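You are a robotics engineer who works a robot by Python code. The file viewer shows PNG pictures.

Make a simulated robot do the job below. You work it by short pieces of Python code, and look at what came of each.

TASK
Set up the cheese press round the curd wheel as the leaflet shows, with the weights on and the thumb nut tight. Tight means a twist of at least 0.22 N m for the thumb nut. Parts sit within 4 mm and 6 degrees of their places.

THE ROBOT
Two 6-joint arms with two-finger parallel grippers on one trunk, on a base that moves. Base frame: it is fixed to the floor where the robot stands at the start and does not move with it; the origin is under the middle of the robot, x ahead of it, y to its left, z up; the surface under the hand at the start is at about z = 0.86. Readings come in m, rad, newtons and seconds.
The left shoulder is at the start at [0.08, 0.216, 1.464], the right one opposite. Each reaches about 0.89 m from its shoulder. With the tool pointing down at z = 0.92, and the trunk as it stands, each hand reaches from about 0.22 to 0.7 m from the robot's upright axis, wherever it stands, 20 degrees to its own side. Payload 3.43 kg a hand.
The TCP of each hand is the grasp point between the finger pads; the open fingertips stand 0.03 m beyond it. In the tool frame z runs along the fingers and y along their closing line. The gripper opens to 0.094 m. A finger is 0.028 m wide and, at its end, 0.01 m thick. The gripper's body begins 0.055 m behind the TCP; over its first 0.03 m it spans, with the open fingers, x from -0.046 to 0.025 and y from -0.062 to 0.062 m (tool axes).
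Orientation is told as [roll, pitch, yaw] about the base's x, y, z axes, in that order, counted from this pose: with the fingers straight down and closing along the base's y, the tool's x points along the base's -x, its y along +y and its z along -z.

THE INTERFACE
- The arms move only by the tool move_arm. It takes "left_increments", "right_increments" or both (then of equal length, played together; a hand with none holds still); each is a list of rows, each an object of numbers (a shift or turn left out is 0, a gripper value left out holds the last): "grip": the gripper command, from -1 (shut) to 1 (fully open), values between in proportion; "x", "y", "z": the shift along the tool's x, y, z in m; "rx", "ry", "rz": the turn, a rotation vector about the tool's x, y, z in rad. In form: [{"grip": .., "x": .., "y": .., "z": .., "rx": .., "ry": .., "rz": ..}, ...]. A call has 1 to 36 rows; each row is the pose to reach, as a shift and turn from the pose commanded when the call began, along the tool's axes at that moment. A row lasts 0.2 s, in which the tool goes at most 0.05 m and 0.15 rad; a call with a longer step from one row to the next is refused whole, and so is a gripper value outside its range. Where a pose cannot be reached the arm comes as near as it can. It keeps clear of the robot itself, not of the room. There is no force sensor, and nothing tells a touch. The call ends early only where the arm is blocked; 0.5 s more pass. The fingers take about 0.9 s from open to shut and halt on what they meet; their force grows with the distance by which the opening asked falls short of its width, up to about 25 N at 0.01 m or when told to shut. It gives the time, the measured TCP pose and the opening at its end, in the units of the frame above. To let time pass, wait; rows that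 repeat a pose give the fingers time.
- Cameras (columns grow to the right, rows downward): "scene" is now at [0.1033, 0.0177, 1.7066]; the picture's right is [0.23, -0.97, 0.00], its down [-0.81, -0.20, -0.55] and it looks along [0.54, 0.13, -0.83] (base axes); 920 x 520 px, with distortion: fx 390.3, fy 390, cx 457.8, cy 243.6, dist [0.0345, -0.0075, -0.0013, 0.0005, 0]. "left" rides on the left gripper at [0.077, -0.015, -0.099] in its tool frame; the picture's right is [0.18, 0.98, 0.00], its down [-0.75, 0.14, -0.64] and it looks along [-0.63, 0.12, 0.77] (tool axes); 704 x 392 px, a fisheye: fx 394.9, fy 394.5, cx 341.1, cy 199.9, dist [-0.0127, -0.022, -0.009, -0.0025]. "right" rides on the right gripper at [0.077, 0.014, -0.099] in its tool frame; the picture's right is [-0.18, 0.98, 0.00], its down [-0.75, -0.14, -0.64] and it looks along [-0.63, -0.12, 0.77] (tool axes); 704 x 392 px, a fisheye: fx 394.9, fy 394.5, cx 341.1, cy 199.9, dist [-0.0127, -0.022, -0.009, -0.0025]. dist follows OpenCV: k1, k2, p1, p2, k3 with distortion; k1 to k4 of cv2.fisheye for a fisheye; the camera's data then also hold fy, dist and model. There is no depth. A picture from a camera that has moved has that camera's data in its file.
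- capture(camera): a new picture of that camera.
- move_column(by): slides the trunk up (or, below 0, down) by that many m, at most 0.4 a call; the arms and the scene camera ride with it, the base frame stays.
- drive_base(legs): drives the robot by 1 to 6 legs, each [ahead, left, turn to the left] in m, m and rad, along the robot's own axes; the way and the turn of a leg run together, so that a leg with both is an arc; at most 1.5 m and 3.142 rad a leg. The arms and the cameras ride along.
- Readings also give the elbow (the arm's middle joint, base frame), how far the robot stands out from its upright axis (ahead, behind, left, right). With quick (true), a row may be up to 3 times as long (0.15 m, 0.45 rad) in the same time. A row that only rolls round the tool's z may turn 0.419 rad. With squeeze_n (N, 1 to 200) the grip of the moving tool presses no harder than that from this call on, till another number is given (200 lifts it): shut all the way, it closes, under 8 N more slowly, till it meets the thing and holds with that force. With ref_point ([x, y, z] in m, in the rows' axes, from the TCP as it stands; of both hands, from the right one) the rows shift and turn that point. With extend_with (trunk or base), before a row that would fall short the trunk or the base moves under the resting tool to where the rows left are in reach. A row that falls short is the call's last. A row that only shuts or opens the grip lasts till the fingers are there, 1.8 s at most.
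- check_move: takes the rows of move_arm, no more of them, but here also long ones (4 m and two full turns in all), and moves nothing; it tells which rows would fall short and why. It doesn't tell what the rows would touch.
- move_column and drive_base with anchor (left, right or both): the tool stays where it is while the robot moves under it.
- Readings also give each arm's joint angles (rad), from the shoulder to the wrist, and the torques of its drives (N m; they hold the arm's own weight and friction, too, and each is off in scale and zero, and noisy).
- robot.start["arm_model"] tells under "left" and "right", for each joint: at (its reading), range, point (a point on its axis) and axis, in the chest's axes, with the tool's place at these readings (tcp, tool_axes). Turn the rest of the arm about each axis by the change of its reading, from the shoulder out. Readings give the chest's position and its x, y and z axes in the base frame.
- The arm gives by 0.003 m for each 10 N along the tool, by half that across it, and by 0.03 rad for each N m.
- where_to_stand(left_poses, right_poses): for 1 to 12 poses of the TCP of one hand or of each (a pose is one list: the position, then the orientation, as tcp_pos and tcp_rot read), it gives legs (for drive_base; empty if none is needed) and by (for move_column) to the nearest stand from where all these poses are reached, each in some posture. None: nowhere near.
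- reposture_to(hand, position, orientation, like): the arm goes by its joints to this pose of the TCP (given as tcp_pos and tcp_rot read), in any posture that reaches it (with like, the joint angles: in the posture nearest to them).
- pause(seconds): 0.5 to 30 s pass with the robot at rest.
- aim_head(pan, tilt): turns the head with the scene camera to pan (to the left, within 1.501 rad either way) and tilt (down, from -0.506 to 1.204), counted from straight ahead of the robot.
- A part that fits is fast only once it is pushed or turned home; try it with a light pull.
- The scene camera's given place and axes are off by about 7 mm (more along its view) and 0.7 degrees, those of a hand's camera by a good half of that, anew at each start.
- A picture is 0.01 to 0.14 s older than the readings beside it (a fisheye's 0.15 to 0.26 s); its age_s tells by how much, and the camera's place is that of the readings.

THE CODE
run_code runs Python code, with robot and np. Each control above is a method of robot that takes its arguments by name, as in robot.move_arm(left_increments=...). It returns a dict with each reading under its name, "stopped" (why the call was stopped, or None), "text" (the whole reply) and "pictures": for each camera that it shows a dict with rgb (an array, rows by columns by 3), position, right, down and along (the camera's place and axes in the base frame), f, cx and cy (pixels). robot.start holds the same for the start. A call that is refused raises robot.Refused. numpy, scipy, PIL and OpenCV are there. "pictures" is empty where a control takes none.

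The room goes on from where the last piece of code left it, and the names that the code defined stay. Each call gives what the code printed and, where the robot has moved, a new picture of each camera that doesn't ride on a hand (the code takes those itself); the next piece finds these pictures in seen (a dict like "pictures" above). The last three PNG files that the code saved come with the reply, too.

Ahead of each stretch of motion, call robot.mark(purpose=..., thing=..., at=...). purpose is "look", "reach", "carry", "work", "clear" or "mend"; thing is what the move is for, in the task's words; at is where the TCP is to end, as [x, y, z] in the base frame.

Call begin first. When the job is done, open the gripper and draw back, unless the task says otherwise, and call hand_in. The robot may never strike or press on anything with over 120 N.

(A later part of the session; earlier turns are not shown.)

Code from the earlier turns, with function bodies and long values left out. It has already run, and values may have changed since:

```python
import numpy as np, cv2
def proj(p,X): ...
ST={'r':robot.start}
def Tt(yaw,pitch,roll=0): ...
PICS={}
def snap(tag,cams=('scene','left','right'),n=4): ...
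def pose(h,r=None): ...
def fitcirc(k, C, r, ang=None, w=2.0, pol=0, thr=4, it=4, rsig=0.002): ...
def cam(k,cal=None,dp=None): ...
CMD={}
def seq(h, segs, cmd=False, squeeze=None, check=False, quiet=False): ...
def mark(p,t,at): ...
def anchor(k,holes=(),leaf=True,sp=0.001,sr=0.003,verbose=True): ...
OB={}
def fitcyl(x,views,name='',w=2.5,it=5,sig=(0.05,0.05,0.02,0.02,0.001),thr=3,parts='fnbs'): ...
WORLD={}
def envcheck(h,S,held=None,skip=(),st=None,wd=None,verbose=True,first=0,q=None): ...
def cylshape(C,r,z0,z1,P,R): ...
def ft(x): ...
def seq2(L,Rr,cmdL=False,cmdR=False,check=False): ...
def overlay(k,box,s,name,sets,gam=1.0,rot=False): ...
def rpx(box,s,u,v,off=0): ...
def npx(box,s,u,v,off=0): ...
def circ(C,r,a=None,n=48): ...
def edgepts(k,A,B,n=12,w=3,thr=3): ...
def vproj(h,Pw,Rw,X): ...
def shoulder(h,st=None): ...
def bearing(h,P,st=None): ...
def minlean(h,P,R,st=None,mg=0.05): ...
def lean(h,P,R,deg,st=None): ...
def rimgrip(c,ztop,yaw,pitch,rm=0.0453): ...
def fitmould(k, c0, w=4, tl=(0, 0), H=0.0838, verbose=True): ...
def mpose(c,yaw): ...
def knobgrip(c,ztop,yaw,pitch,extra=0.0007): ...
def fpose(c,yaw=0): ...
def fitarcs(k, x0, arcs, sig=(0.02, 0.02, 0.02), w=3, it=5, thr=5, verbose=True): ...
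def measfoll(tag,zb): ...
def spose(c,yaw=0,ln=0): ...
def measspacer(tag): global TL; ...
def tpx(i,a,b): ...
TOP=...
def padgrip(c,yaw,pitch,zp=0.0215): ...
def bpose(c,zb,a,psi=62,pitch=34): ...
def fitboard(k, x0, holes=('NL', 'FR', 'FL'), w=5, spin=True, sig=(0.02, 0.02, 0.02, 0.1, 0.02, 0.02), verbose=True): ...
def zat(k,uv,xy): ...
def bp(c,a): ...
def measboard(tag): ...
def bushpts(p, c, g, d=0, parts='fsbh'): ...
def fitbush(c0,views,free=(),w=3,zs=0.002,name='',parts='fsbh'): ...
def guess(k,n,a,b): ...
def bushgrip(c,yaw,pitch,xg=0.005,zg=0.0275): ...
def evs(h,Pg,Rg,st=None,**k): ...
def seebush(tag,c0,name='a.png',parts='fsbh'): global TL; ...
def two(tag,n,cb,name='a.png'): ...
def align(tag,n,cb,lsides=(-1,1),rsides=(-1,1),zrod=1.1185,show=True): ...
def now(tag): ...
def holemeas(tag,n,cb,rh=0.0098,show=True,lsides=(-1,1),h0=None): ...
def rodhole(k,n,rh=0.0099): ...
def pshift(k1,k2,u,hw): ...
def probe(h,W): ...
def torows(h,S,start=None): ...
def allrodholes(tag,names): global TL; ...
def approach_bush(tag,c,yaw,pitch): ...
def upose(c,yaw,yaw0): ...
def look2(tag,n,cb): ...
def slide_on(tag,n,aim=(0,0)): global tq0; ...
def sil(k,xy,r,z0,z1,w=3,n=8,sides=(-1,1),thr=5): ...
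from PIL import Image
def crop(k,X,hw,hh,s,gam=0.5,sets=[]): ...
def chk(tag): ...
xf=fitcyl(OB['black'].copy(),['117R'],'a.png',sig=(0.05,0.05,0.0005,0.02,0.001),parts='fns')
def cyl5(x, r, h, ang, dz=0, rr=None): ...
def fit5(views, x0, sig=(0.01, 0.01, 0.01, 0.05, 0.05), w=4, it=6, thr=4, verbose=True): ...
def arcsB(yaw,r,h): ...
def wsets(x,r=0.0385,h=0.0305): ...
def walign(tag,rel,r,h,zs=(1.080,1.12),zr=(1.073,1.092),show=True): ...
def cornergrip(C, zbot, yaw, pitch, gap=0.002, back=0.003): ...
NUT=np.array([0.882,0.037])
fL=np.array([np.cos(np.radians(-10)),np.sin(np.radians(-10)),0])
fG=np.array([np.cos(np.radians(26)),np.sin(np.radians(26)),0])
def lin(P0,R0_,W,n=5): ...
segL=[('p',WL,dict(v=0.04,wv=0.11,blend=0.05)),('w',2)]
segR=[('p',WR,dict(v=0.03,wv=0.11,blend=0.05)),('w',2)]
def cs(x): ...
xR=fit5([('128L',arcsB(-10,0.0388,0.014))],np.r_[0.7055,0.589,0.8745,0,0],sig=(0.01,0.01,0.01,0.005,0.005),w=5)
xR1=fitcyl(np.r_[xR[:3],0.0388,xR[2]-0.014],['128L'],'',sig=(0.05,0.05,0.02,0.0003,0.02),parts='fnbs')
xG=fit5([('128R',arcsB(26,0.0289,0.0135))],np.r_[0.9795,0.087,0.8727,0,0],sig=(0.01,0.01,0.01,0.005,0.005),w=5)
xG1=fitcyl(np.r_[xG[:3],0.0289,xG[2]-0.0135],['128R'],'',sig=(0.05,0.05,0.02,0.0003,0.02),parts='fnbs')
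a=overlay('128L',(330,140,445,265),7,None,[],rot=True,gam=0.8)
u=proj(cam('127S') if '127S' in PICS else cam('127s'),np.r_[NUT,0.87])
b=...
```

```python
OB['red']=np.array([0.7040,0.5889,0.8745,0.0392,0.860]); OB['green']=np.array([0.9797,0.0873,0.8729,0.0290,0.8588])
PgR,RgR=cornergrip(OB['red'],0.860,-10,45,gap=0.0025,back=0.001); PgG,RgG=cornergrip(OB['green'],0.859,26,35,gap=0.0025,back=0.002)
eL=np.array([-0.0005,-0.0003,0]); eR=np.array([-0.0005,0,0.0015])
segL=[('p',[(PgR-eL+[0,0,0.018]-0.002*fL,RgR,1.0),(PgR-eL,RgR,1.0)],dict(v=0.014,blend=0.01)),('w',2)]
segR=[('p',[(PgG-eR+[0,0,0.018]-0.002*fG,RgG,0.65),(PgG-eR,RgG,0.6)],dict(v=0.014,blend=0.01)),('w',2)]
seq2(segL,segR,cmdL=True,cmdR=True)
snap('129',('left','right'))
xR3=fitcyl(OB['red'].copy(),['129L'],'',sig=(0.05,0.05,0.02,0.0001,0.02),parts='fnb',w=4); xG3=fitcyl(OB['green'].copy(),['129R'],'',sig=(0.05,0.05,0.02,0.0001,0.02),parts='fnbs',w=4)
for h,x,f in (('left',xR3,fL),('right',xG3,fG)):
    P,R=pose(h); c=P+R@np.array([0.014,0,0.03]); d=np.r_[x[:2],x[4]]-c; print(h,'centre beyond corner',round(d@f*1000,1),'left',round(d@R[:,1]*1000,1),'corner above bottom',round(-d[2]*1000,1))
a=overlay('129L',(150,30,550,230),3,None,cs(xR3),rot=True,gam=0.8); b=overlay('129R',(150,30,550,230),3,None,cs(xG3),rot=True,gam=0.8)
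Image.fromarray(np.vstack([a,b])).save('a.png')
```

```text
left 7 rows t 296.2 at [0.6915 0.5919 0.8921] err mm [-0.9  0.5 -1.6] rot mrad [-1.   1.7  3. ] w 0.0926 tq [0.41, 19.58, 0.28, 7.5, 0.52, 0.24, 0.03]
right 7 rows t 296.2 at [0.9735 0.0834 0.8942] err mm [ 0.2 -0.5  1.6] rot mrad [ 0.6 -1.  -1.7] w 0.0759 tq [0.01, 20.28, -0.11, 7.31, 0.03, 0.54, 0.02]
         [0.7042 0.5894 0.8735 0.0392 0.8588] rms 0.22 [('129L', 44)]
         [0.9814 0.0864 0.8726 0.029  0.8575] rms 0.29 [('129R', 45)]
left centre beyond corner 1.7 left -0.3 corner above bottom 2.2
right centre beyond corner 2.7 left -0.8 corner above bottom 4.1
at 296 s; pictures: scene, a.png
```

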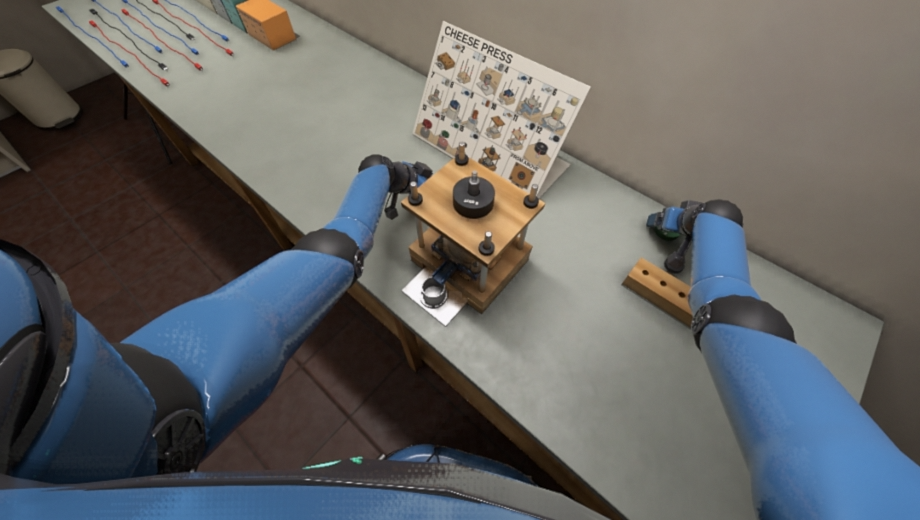

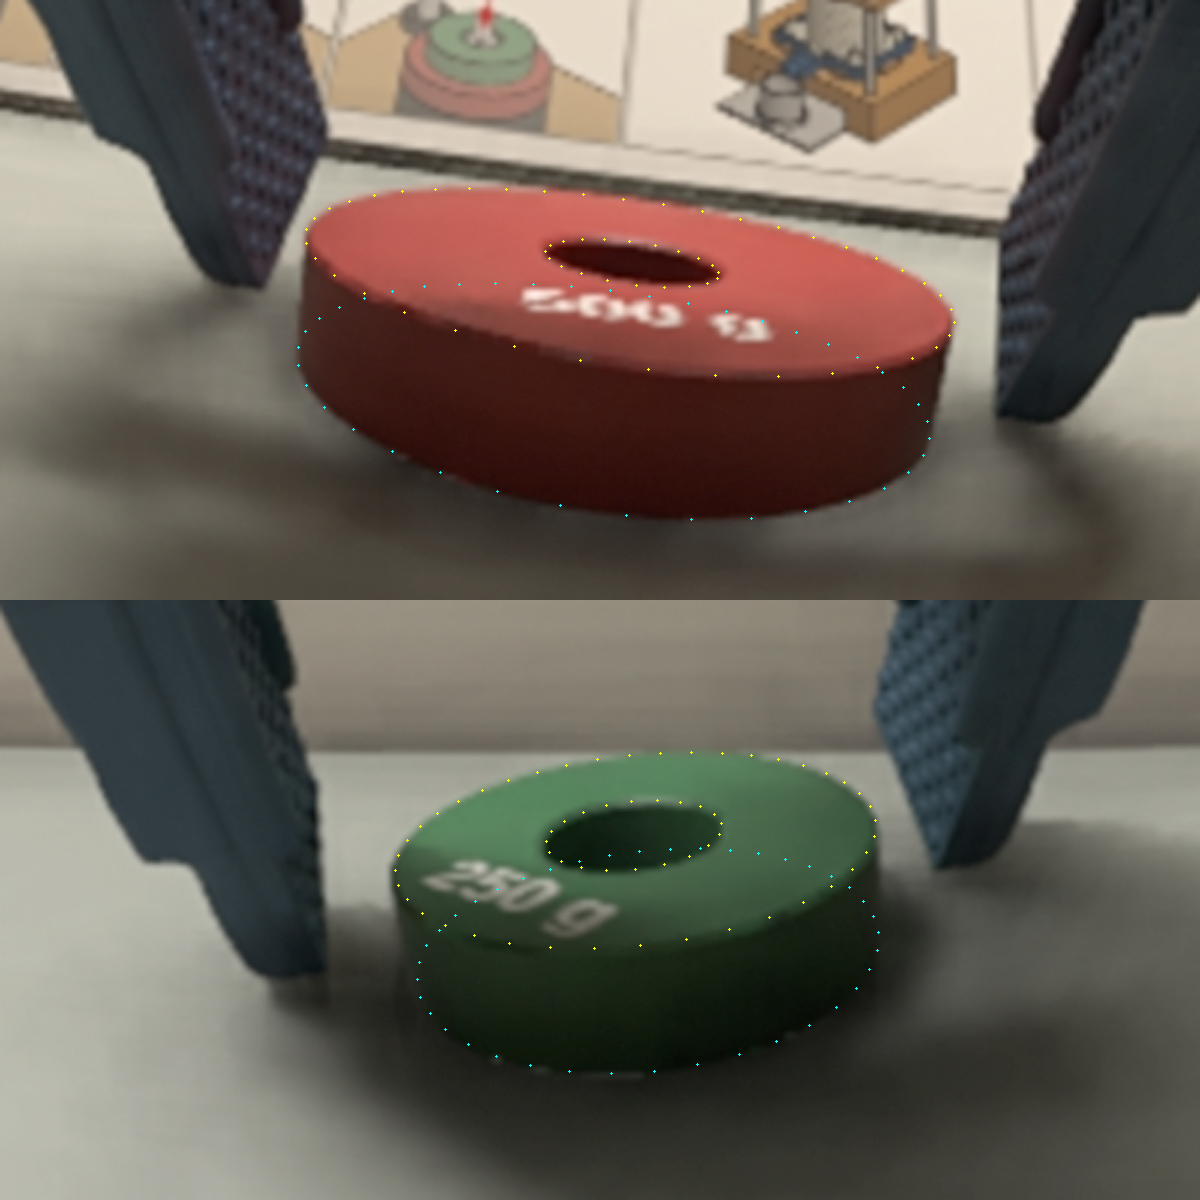

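```python
PL,RL=CMD['left']; PR,RR=CMD['right']
seq2([('g',-1),('w',1)],[('g',-1),('w',1)],cmdL=True,cmdR=True)
snap('130',('left','right'))
P,R=pose('left'); xa=fit5([('130L',arcsB(-10,0.0392,0.0146))],np.r_[xR3[:3],0,0],w=4); print(R.T@(xa[:3]-P))
P,R=pose('right'); xb=fit5([('130R',arcsB(26,0.0290,0.0143))],np.r_[xG3[:3],0,0],w=4); print(R.T@(xb[:3]-P))
relR0=pose('left')[1].T@(xa[:3]-pose('left')[0]); relG0=R.T@(xb[:3]-P)
mark('carry','500 g weight',[0.585,0.393,1.135])
seq2([('p',[(PL+[0,0,0.025],RL,-1)],dict(v=0.014)),('w',1)],[('p',[(PR+[0,0,0.025],RR,-1)],dict(v=0.014)),('w',1)],cmdL=True,cmdR=True)
snap('131',('left','right'))
ims=[overlay(k,(190,40,510,220),2,None,[],rot=True,gam=0.7) for k in ('130L','131L','130R','131R')]
Image.fromarray(np.vstack([np.hstack(ims[:2]),np.hstack(ims[2:])])).save('a.png')
```

```text
left 2 rows t 297.8 at [0.6906 0.5919 0.8919] err mm [-1.8  0.6 -1.7] rot mrad [-2.6  4.3 -4. ] w 0.0762 tq [0.07, 21.8, 0.26, 8.34, 0.78, 0.46, 0.07]
right 2 rows t 297.8 at [0.9735 0.0848 0.8933] err mm [0.3 0.9 0.7] rot mrad [-1.6  2.5 -3.7] w 0.056 tq [-0.06, 22.35, -0.37, 7.43, 0.14, 0.85, -0.02]
[0.7036 0.5894 0.874 ] tilt deg [-0.2 -0.2] rms 0.33 [12, 16, 21, 24]
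[ 0.0032 -0.0001  0.022 ]
[0.9798 0.0877 0.8725] tilt deg [0.4 0.3] rms 0.22 [18, 7, 7, 29]
[ 0.0062 -0.0002  0.0211]
left 4 rows t 299.2 at [0.6914 0.5922 0.9184] err mm [-1.   0.8 -0.2] rot mrad [-2.7  6.2 -4.9] w 0.0759 tq [0.29, 22.41, 0.31, 9.43, 1.24, 0.78, -0.03]
right 4 rows t 299.2 at [0.9736 0.0852 0.9195] err mm [0.4 1.3 1.9] rot mrad [ 0.3  2.  -1.6] w 0.056 tq [-0.15, 22.16, -0.4, 8.26, 0.22, 1.0, -0.05]
at 299 s; pictures: scene, a.png
```

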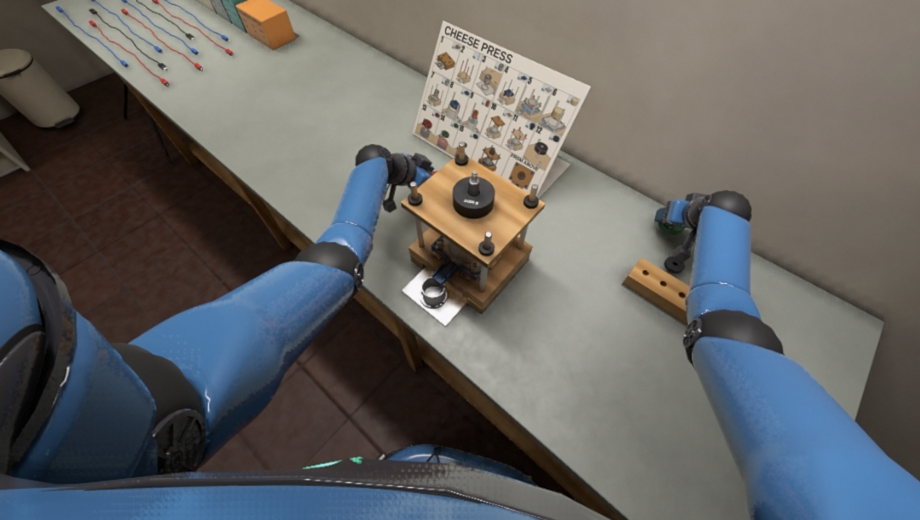

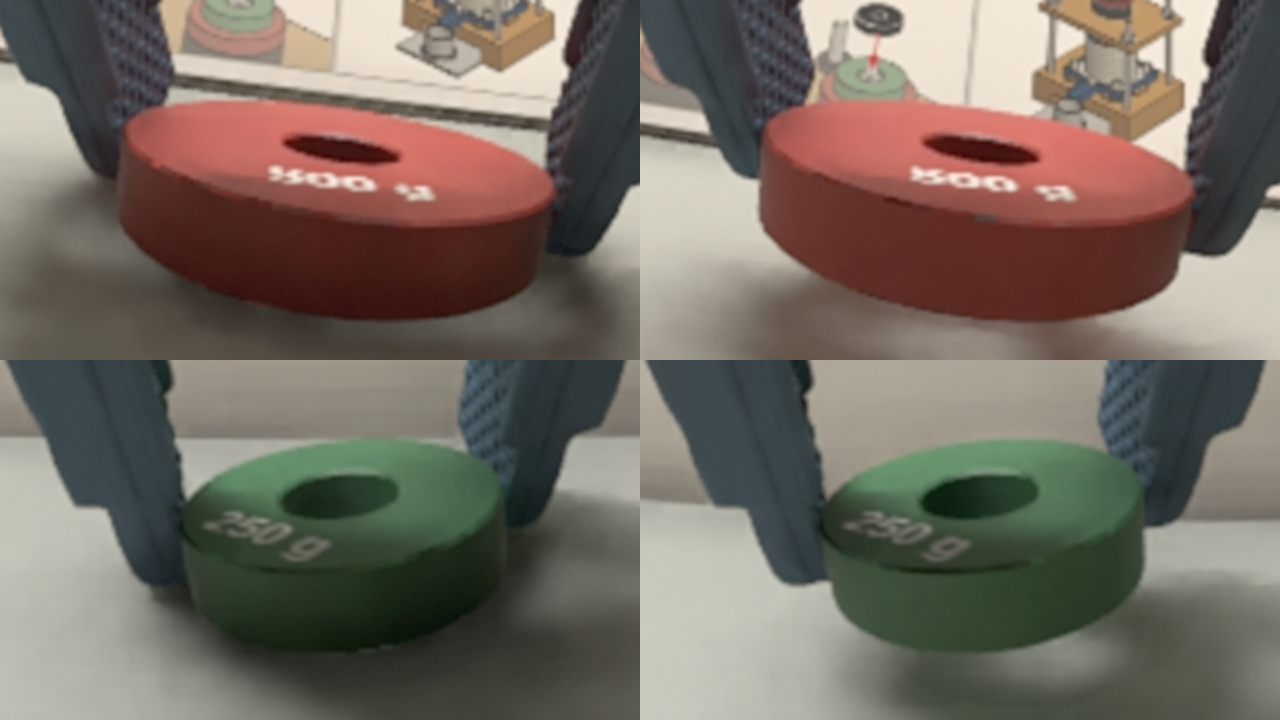

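```python
P,R=pose('left'); xa=fit5([('131L',arcsB(-10,0.0392,0.0146))],np.r_[P+R@relR0,0,0],w=4); relR=R.T@(xa[:3]-P); heldR=cylshape(xa,0.0392,xa[2]-0.0146,xa[2],P,R)
P,R=pose('right'); xb=fit5([('131R',arcsB(26,0.0290,0.0143))],np.r_[P+R@relG0,0,0],w=4); relG=R.T@(xb[:3]-P); heldG=cylshape(xb,0.029,xb[2]-0.0143,xb[2],P,R)
print(relR,relG)
WORLD.pop('red',None); WORLD.pop('green',None)
SPC=np.array([0.5997,0.3943])
for xy in ((0.655,0.195),(0.69,0.21),(0.72,0.22)):
    for yaw,pitch in ((55,38),(65,40),(60,45)):
        Pw=np.r_[xy,1.17]; Rw=Tt(yaw,pitch); c=Pw+Rw@np.array([0.077,0.014,-0.099]); d=np.r_[SPC,1.135]-c
        print(xy,yaw,pitch,evs('right',Pw,Rw,wd=0.056,held=heldG),'bear %.0f rel %.0f dist %.2f el %.0f'%(np.degrees(np.arctan2(d[1],d[0])),np.degrees(np.arctan2(d[1],d[0]))-yaw+7,np.linalg.norm(d),np.degrees(np.arcsin(d[2]/np.linalg.norm(d)))))
RpL=Tt(4,45); PtL=np.r_[SPC,1.164+0.0146]-RpL@relR; print(PtL)
PL,RL=CMD['left']
segL=[('p',[(PL+[-0.005,0.008,0.12],RL,-1),(np.array([0.675,0.585,1.165]),Tt(-8,45),-1),(np.array([0.625,0.49,1.20]),Tt(-2,46),-1),(PtL,RpL,-1)],dict(v=0.035,wv=0.1,blend=0.05)),('w',3)]
S=seq('left',segL,cmd=True,check=True); envcheck('left',S,held=heldR,wd=0.076)
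```

```text
[0.7044 0.5897 0.9005] tilt deg [-0.  -0.2] rms 0.37 [9, 10, 25, 26]
[0.98   0.0881 0.8987] tilt deg [ 0.1 -0.2] rms 0.21 [21, 2, 24, 27]
[0.0031 0.     0.0221] [ 0.0062 -0.0002  0.0211]
(0.655, 0.195) 55 38 0.05/74(J2 0.31,y8,J4 2.29) bear 85 rel 37 dist 0.30 el -13
(0.655, 0.195) 65 40 0.07/72(J2 0.31,y4,J4 2.27) bear 88 rel 30 dist 0.31 el -11
(0.655, 0.195) 60 45 0.19/72(J2 0.25,y5,J4 2.32) bear 86 rel 33 dist 0.30 el -10
(0.69, 0.21) 55 38 0.10/59(J2 0.38,y7,J4 2.16) bear 92 rel 44 dist 0.28 el -13
(0.69, 0.21) 65 40 0.12/61(J2 0.38,y4,J4 2.14) bear 95 rel 37 dist 0.30 el -12
(0.69, 0.21) 60 45 0.23/61(J2 0.32,y4,J4 2.19) bear 93 rel 40 dist 0.29 el -10
(0.72, 0.22) 55 38 0.15/60(J2 0.44,y6,J4 2.05) bear 98 rel 50 dist 0.28 el -14
(0.72, 0.22) 65 40 0.16/60(J2 0.45,y3,J4 2.03) bear 101 rel 43 dist 0.29 el -12
(0.72, 0.22) 60 45 0.27/60(J2 0.39,y3,J4 2.08) bear 99 rel 46 dist 0.28 el -10
[0.5863 0.3934 1.1964]
18 rows: every row is in reach
clearance 34 44 48 43 40 41 47 39 31 37 45 28 11 23 35 35 35 35 min 11.2 ('stud:fing/held', 12)
at 299 s; pictures: scene
```

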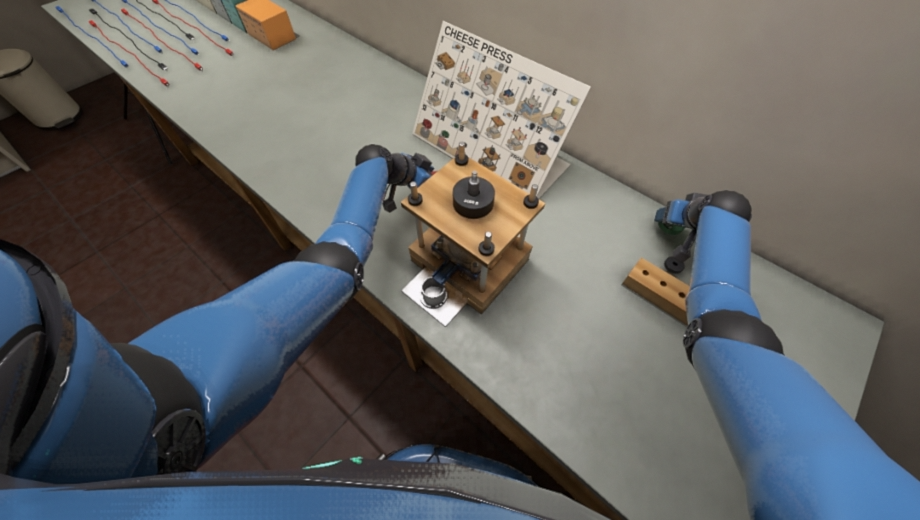

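```python
PR,RR=CMD['right']
PwG,RwG=np.array([0.69,0.21,1.17]),Tt(62,40)
segR=[('p',[(np.array([0.93,0.09,1.02]),Tt(30,35),-1),(np.array([0.80,0.14,1.14]),Tt(48,38),-1),(PwG,RwG,-1)],dict(v=0.033,wv=0.1,blend=0.06)),('w',2)]
S=seq('right',segR,cmd=True,check=True); c=envcheck('right',S,held=heldG,wd=0.056)
seq2(segL,segR,cmdL=True,cmdR=True,check=True)
if c>0.02:
    seq2(segL,segR,cmdL=True,cmdR=True)
    snap('132'); anchor('132R')
    P2,R2=pose('left'); xc=np.r_[P2+R2@relR,0,0]; print(xc)
    def wsets(x,r=0.0385,h=0.0305):
        a=np.arange(0,360,10)
        return [(cyl5(x,r,0,a),(255,255,0)),(cyl5(x,r,0,a,-h),(0,255,0)),(np.vstack([circ((SPC[0],SPC[1],z),rr,n=16) for z,rr in ((1.1015,0.0097),(1.132,0.0097),(1.153,0.0042))]),(0,255,255))]
    overlay('132L',(180,0,520,260),3,'a.png',wsets(xc,0.0392,0.0146),rot=True,gam=0.7)
    overlay('132R',(450,0,704,280),4,'b.png',wsets(xc,0.0392,0.0146),rot=True,gam=0.7)
```

```text
17 rows: every row is in reach
clearance 51 62 75 90 108 128 145 165 165 146 125 106 81 66 61 61 61 min 50.8 ('wall:fing/held', 0)
18 rows: every row is in reach
left 18 rows t 303.2 at [0.5843 0.3946 1.1955] err mm [-2.   1.2 -1. ] rot mrad [ 0.2  1.  -3. ] w 0.0754 tq [0.35, 15.36, 0.3, 7.0, 0.22, 1.58, -0.02]
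right 18 rows t 303.2 at [0.6917 0.2095 1.171 ] err mm [ 1.7 -0.5  1. ] rot mrad [-1.4 -0.2 -5.6] w 0.056 tq [-0.06, 14.66, -0.22, 6.29, 0.24, 1.11, -0.04]
132R anchored on 3 [] [ 0.1 -0.1  0.5  2.1  1.1 -1.5] res px 0.08
[0.5976 0.3955 1.1776 0.     0.    ]
at 303 s; pictures: scene, a.png, b.png
```

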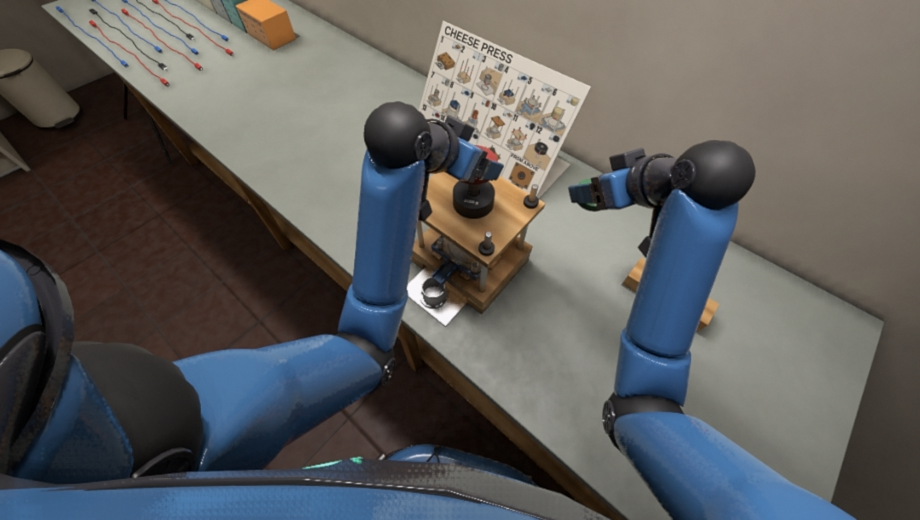

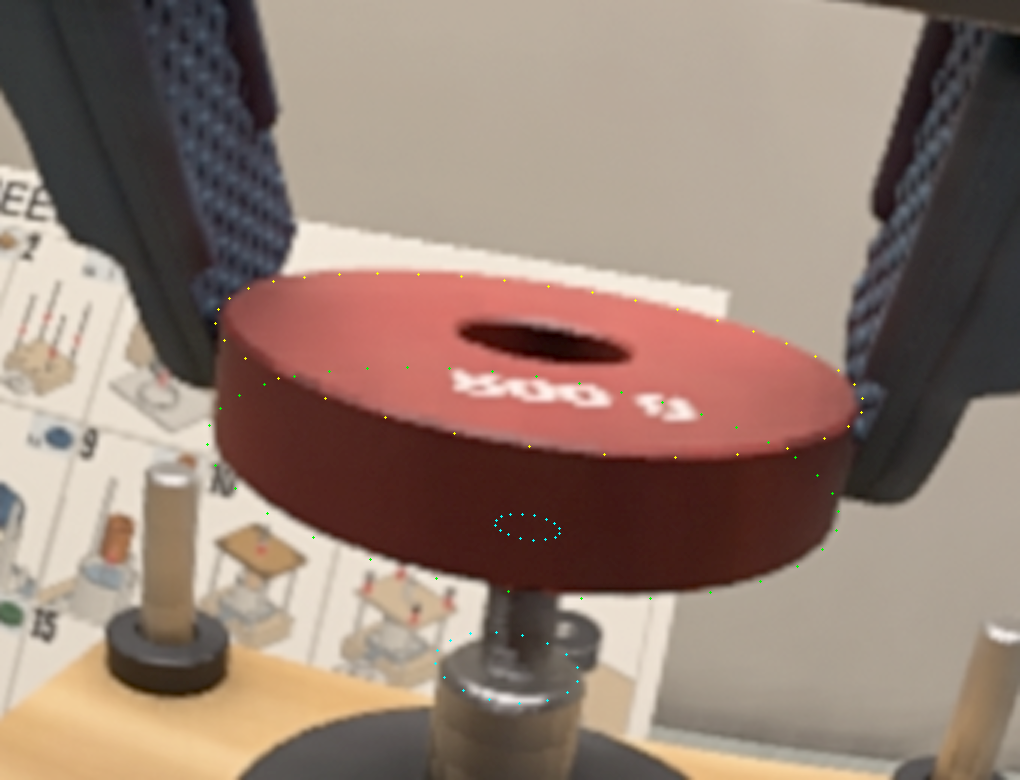

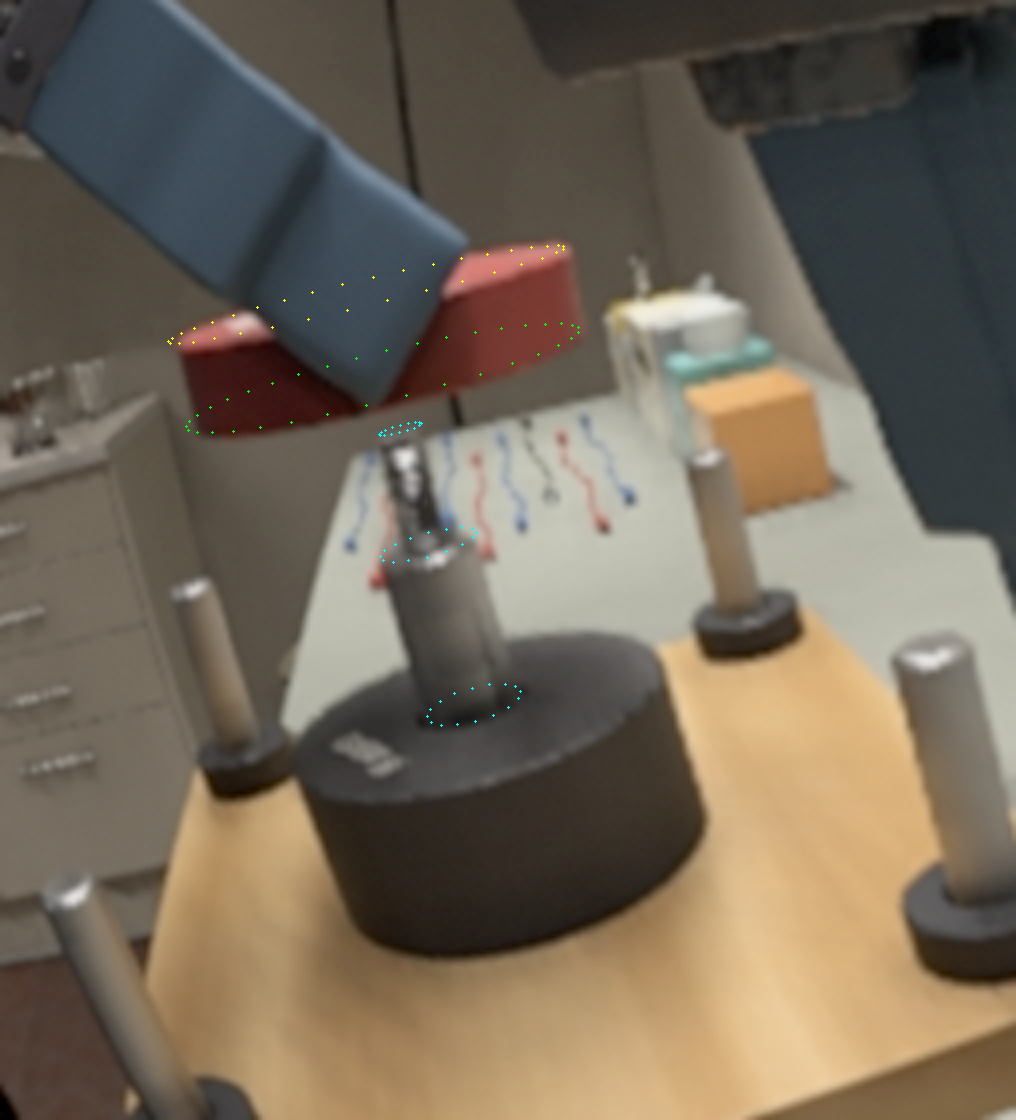

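```python
def lat(k,xy,r,z0,z1,**kw):
    s,o=sil(k,xy,r,z0,z1,**kw); return s,(o[1]+o[-1])/2,o[1]-o[-1]
for k in ('132R',):
    for z0,z1 in ((1.104,1.112),(1.112,1.12),(1.12,1.128)):
        s,l,w=lat(k,SPC,0.0097,z0,z1,thr=3); print(k,np.round(s,2),z0,round(l*1000,2),round(w*1000,1))
    s,l,w=lat(k,SPC,0.0042,1.136,1.149,thr=3); print('stud',round(l*1000,2),round(w*1000,1))
    for n in TOP:
        print(n,[ '%.2f/%.1f'%(lat(k,TOP[n],0.00575,z0,z1,thr=3)[1]*1000,lat(k,TOP[n],0.00575,z0,z1,thr=3)[2]*1000) for z0,z1 in ((1.085,1.097),(1.102,1.114))])
    s,l,w=lat(k,xc[:2],0.0392,xc[2]-0.012,xc[2]-0.003,thr=3); print('red',round((l+(xc[:2]-SPC)@s)*1000,2),round(w*1000,1))
    s,l,w=lat(k,SPC,0.0388,1.075,1.097,thr=3); print('black',round(l*1000,2),round(w*1000,1))
k='132L'
s,l,w=lat(k,SPC,0.0097,1.118,1.128,thr=3); print(k,np.round(s,2),round(l*1000,2),round(w*1000,1))
s,l,w=lat(k,SPC,0.0042,1.135,1.143,thr=3); print('stud',round(l*1000,2),round(w*1000,1))
xa=fit5([(k,arcsB(4,0.0392,0.0146))],xc); print('red',(cyl5(xa,0,0,[0],-0.0146)[0][:2]-SPC)@s*1000)
overlay('132L',(300,0,400,80),10,'a.png',[],rot=True,gam=0.7);
```

```text
132R [-1.   -0.07] 1.104 1.92 16.8
132R [-1.   -0.07] 1.112 0.4 19.6
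132R [-1.   -0.07] 1.12 0.39 19.7
stud -0.08 7.1
FL ['-0.65/11.5', '-0.77/11.9']
FR ['-1.57/11.6', '-1.61/11.6']
NL ['1.91/18.1', '-3.72/6.9']
NR ['-1.58/9.2', '-1.85/8.8']
red 0.45 78.5
black 0.65 78.3
132L [-0.16  0.99] -0.93 20.1
stud nan nan
[0.5998 0.3955 1.1774] tilt deg [ 0.6 -0.5] rms 0.28 [21, 21, 24, 26]
red 1.3233911831704162
at 303 s; pictures: a.png
```

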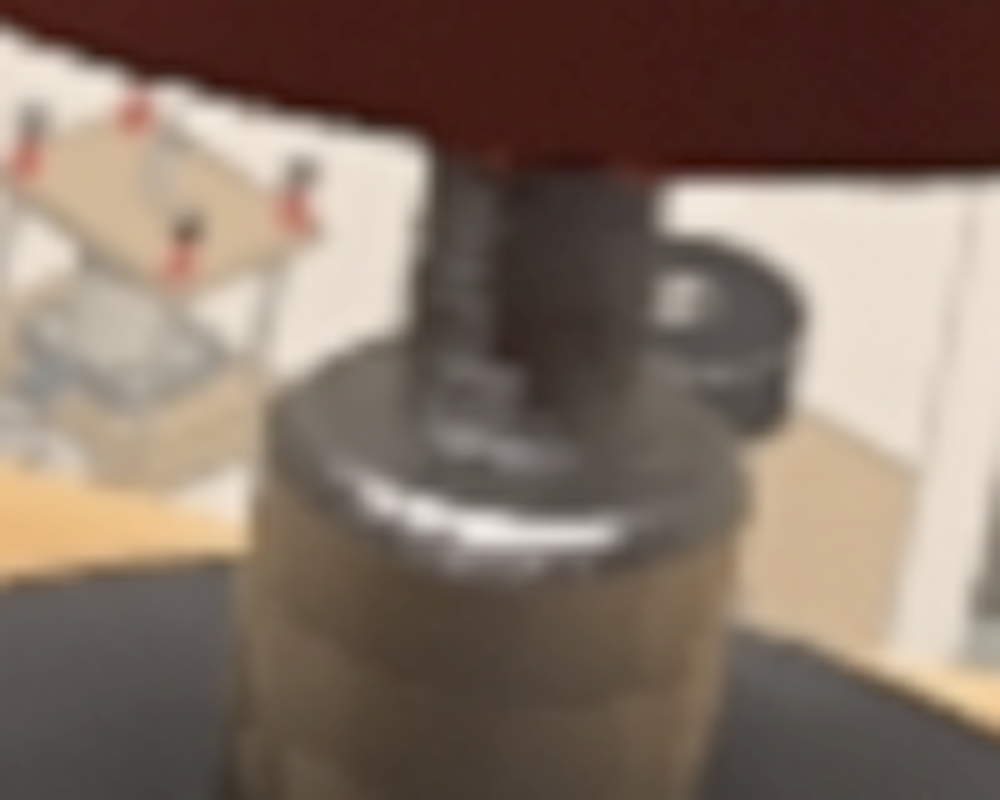

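```python
PL,RL=CMD['left']
d=np.array([0.0002,-0.0021,0])
seq('left',[('p',[(PL+d+[0,0,-0.009],RL,-1),(PL+d+[0,0,-0.026],RL,-1)],dict(v=0.009)),('w',2)],cmd=True)
tqL=np.array(ST['r']['left_joint torques'])
def ralign(tag,hand,rel,r,h,yaw,zside=(1.112,1.126),zown=(1.104,1.118),show=True,boxs=(480,60,680,240)):
    own,side=(tag+'L',tag+'R') if hand=='left' else (tag+'R',tag+'L')
    snap(tag,('left','right')); anchor(side,verbose=False)
    P2,R2=pose(hand); xc=np.r_[P2+R2@rel,0,0]
    xb=fit5([(own,arcsB(yaw,r,h))],xc); bot=cyl5(xb,0,0,[0],-h)[0]
    s,l,w=lat(side,SPC,0.0097,*zside,thr=3); s2,l2,w2=lat(side,xc[:2],r,xc[2]-h+0.002,xc[2]-0.003,thr=3); a=l2+(xc[:2]-SPC)@s2-l
    s3,l3,w3=lat(own,SPC,0.0097,*zown,thr=3); b=(bot[:2]-SPC)@s3-l3
    print('side: spindle %.2f/%.1f weight w %.1f off %.2f | own: spindle %.2f/%.1f off %.2f'%(l*1e3,w*1e3,w2*1e3,a*1e3,l3*1e3,w3*1e3,b*1e3))
    d=np.linalg.solve(np.array([s,s3]),[a,b]); print('weight - spindle',np.round(d*1000,2))
    if show:
        overlay(own,(180,0,520,260),3,'a.png',[],rot=True,gam=0.7); overlay(side,boxs,5,'b.png',wsets(xc,r,h),rot=True,gam=0.7)
    return d
d=ralign('133','left',relR,0.0392,0.0146,4)
```

```text
left 7 rows t 305.2 at [0.5843 0.3913 1.1715] err mm [-2.3  0.   1. ] rot mrad [-0.2 -0.8 -5.3] w 0.0754 tq [0.12, 14.4, 0.14, 7.82, 0.19, 1.56, 0.03] chest z 1.4112
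[0.5999 0.3922 1.1534] tilt deg [ 0.5 -0.6] rms 0.26 [17, 21, 24, 23]
side: spindle -0.96/19.5 weight w 77.9 off 0.28 | own: spindle -1.58/19.2 off -0.41
weight - spindle [-0.25 -0.46]
at 305 s; pictures: scene, a.png, b.png
```

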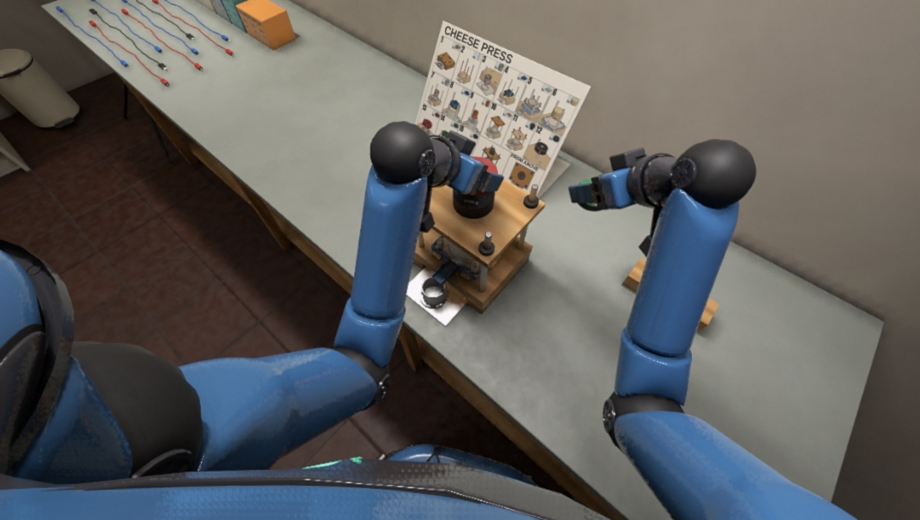

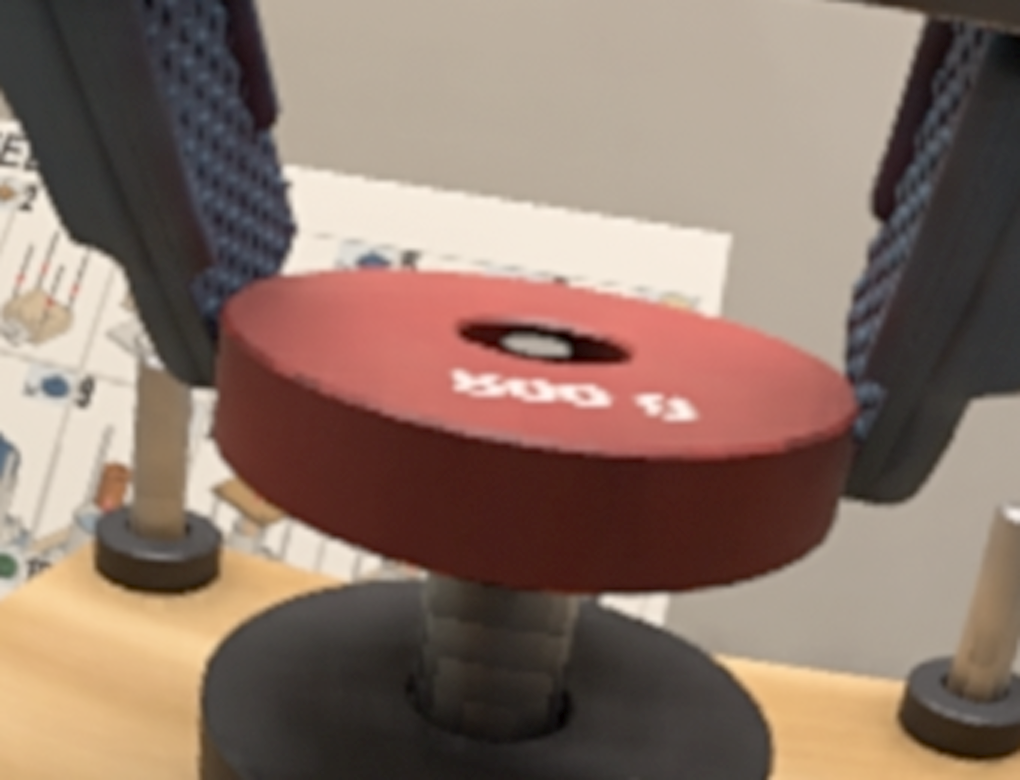

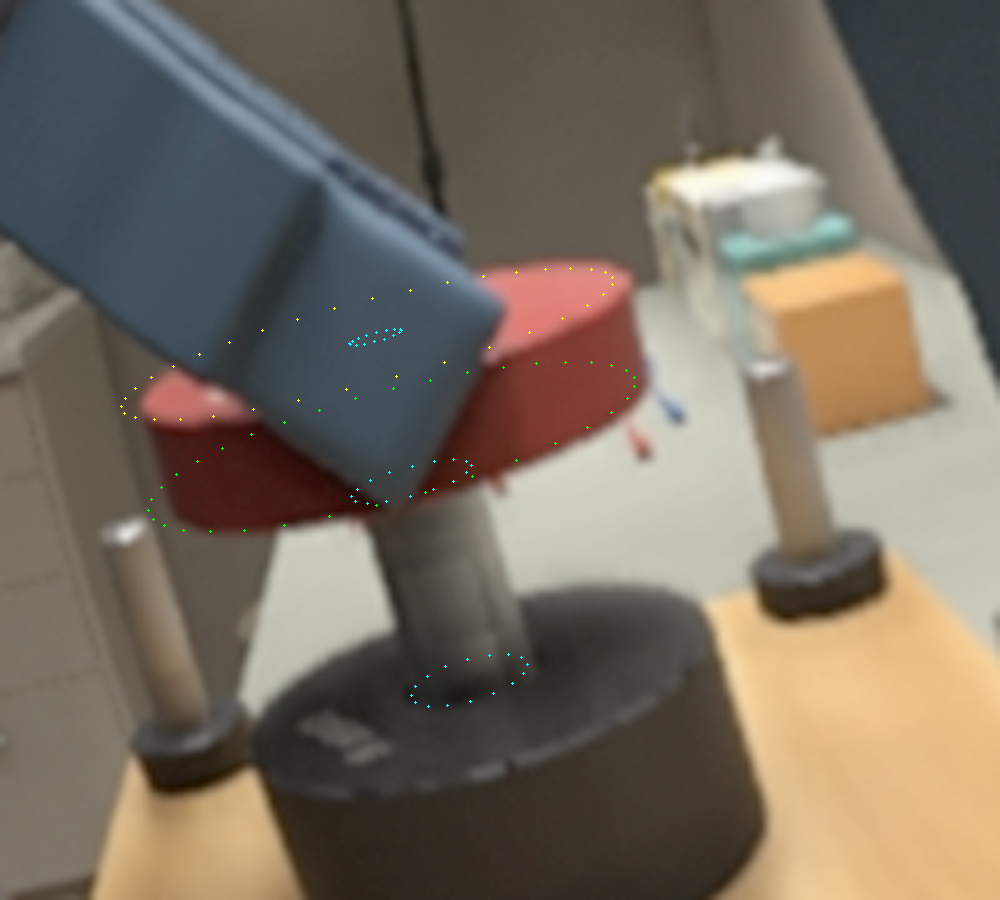

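```python
PL,RL=CMD['left']
d=np.array([0.0002,0.0006,0])
seq('left',[('p',[(PL+d+[0,0,-0.003],RL,-1),(PL+d+[0,0,-0.014],RL,-1)],dict(v=0.005)),('w',2)],cmd=True)
print(np.round(np.array(ST['r']['left_joint torques'])-tqL,2))
d=ralign('134','left',relR,0.0392,0.0146,4,zside=(1.104,1.112),zown=(1.103,1.11))
```

```text
left 7 rows t 306.7 at [0.5849 0.3923 1.1567] err mm [-1.8  0.5  0.3] rot mrad [ 1.3 -0.9 -3.4] w 0.0754 tq [0.27, 14.52, 0.16, 8.19, 0.26, 1.51, 0.03] chest z 1.4112
[ 0.15  0.12  0.02  0.37  0.07 -0.05  0.  ]
[0.6008 0.3934 1.1386] tilt deg [ 0.6 -0.6] rms 0.2 [21, 22, 13, 23]
side: spindle -0.96/20.2 weight w 81.1 off 2.48 | own: spindle nan/nan off nan
weight - spindle [nan nan]
at 307 s; pictures: scene, a.png, b.png
```

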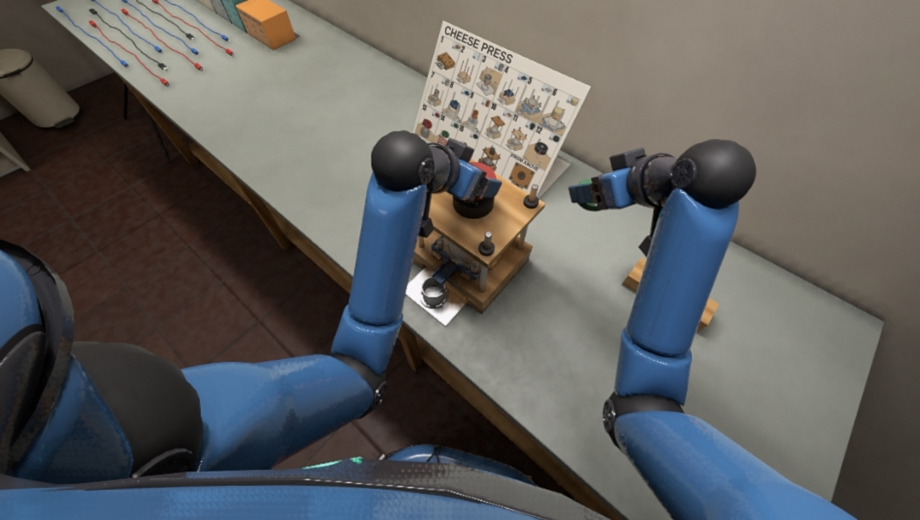

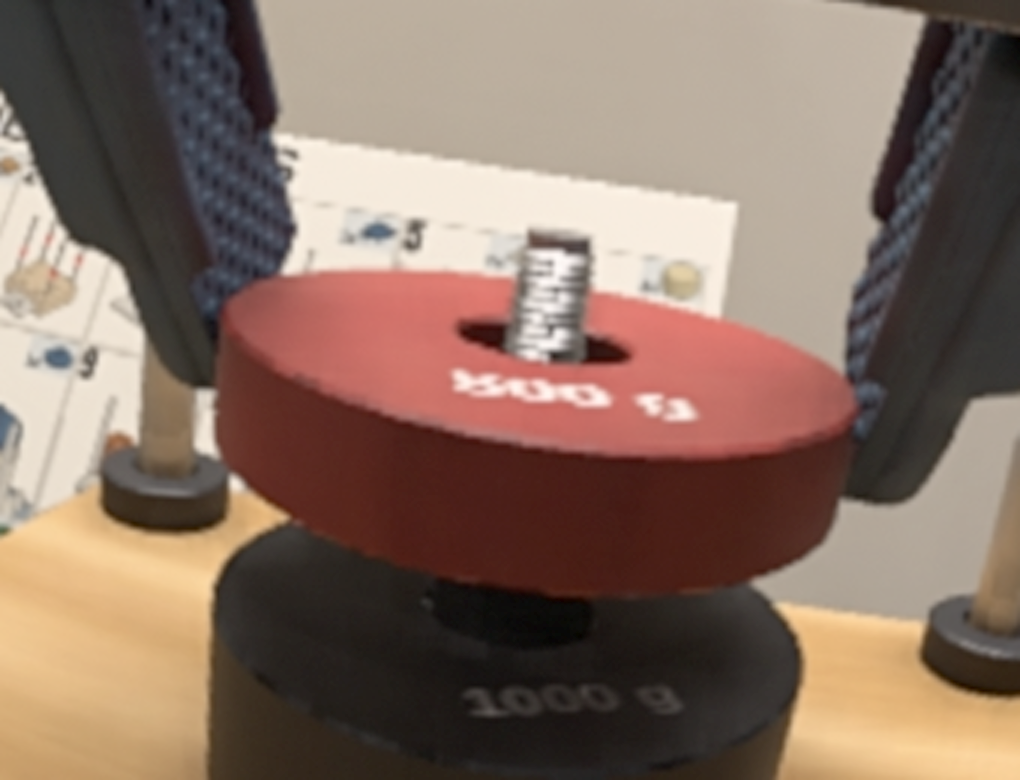

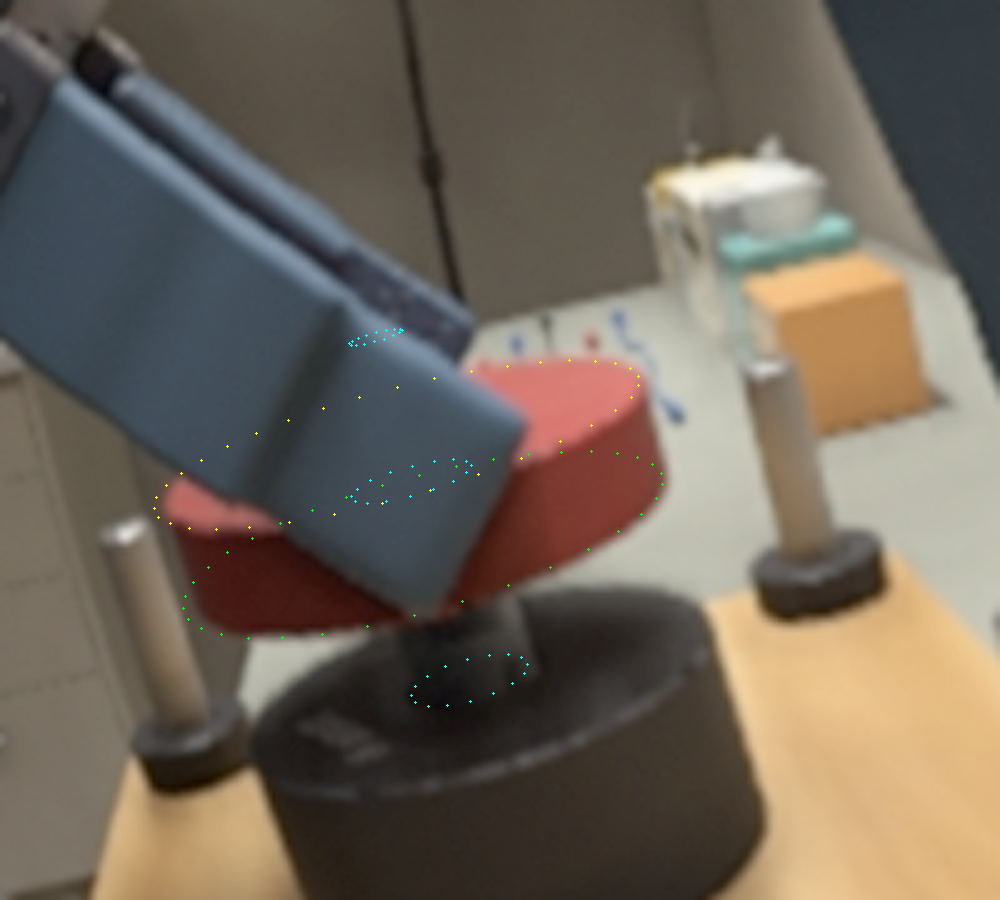

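```python
PL,RL=CMD['left']
segs=[('p',[(PL+[0,0,-0.018],RL,-1)],dict(v=0.009)),('p',[(PL+[0,0,-0.0228],RL,-1)],dict(v=0.003)),('w',2)]
print(evs('left',PL+[0,0,-0.025],RL,wd=0.092,skip=('black','spindle')))
seq('left',segs,cmd=True)
print(np.round(np.array(ST['r']['left_joint torques'])-tqL,2))
snap('135',('left','right'))
overlay('135L',(180,0,520,260),3,'a.png',[],rot=True,gam=0.7); overlay('135R',(480,30,680,210),5,'b.png',[],rot=True,gam=0.7);
```

```text
0.37/31(J2 0.21,y-9,J4 2.20)
left 9 rows t 308.6 at [0.5844 0.3911 1.1357] err mm [-2.4 -0.8  2.1] rot mrad [-4.1 -2.9 -3.1] w 0.0754 tq [0.6, 11.55, 0.23, 7.02, 0.14, 0.9, -0.1] chest z 1.4113
[ 0.48 -2.85  0.09 -0.8  -0.05 -0.66 -0.13]
at 309 s; pictures: scene, a.png, b.png
```

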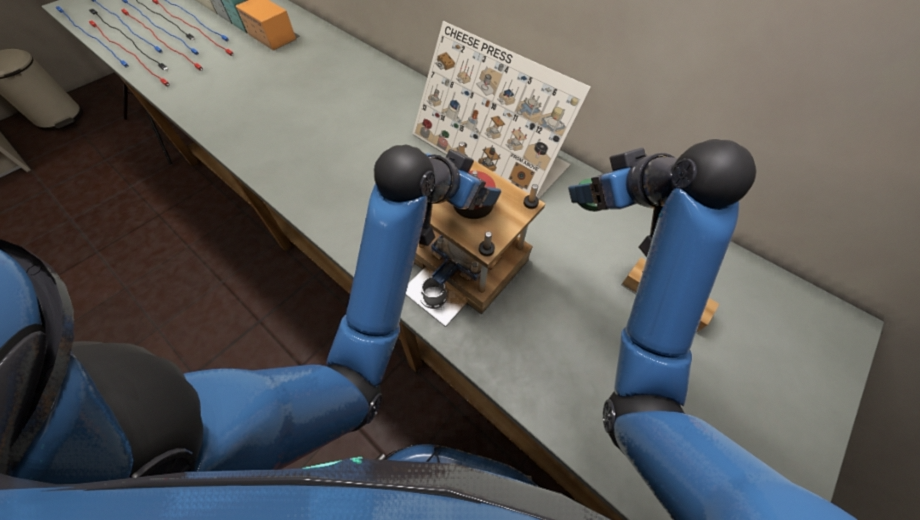

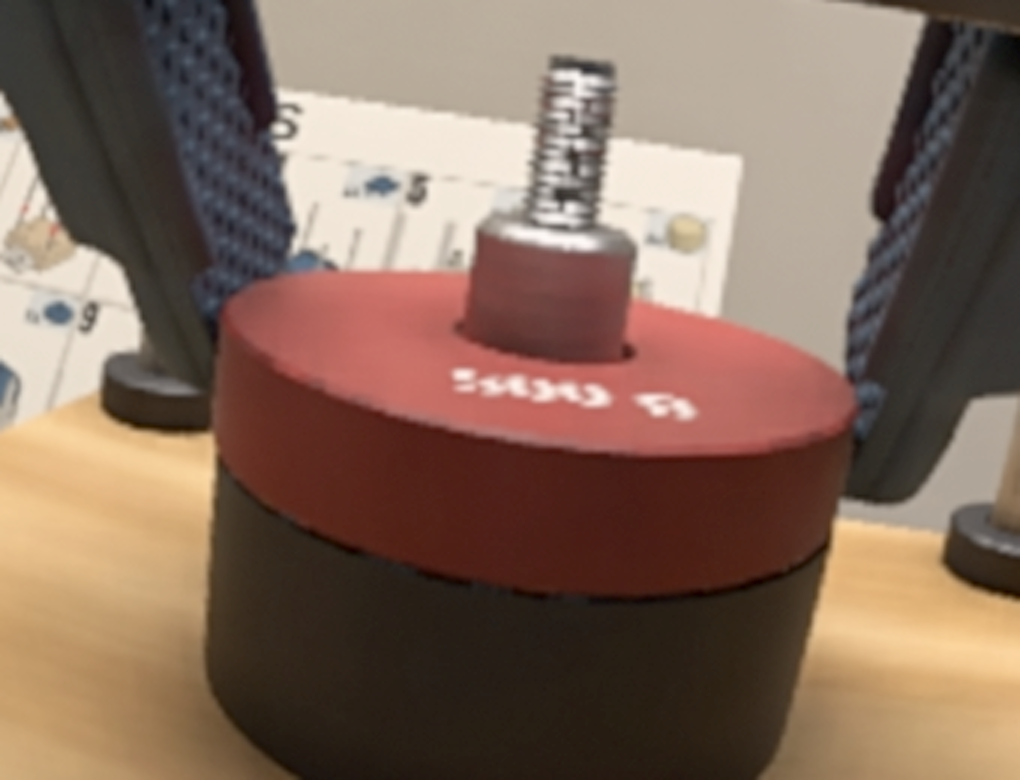

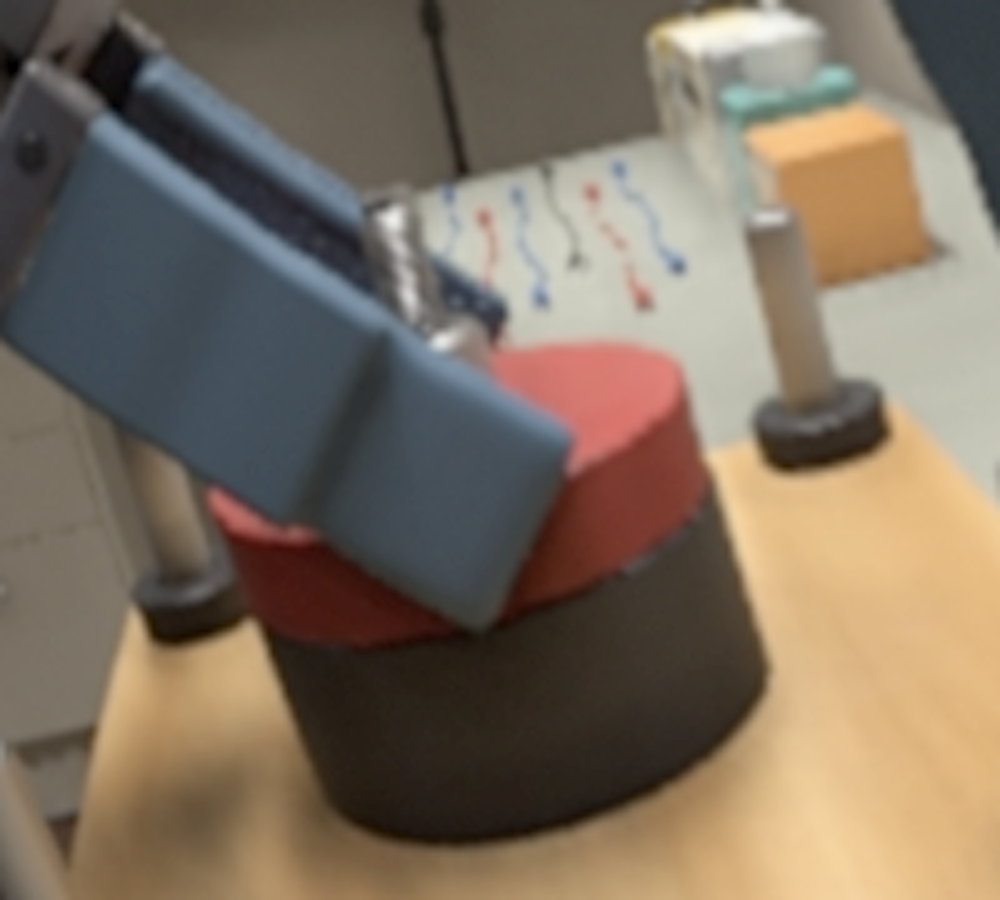

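```python
snap('135b',('left',),n=12)
a=overlay('135bL',(305,170,365,250),12,'a.png',[],rot=True,gam=0.8)
p=cam('135bL')
xa=fit5([('135bL',arcsB(4,0.0389,0.0146))],np.r_[pose('left')[0]+pose('left')[1]@relR,0,0])
zs=np.arange(1.125,1.158,0.0001)
img=PICS['135bL']; print(type(img), img.keys() if isinstance(img,dict) else img.shape)
```

```text
[0.5944 0.3912 1.1192] tilt deg [0.4 0.2] rms 0.4 [13, 20, 10, 17]
<class 'dict'> dict_keys(['position', 'right', 'down', 'along', 'f', 'cx', 'cy', 'fy', 'dist', 'model', 'age_s', 'rgb', 'cam', 'r', 'R0', 'F'])
at 309 s; pictures: a.png
```

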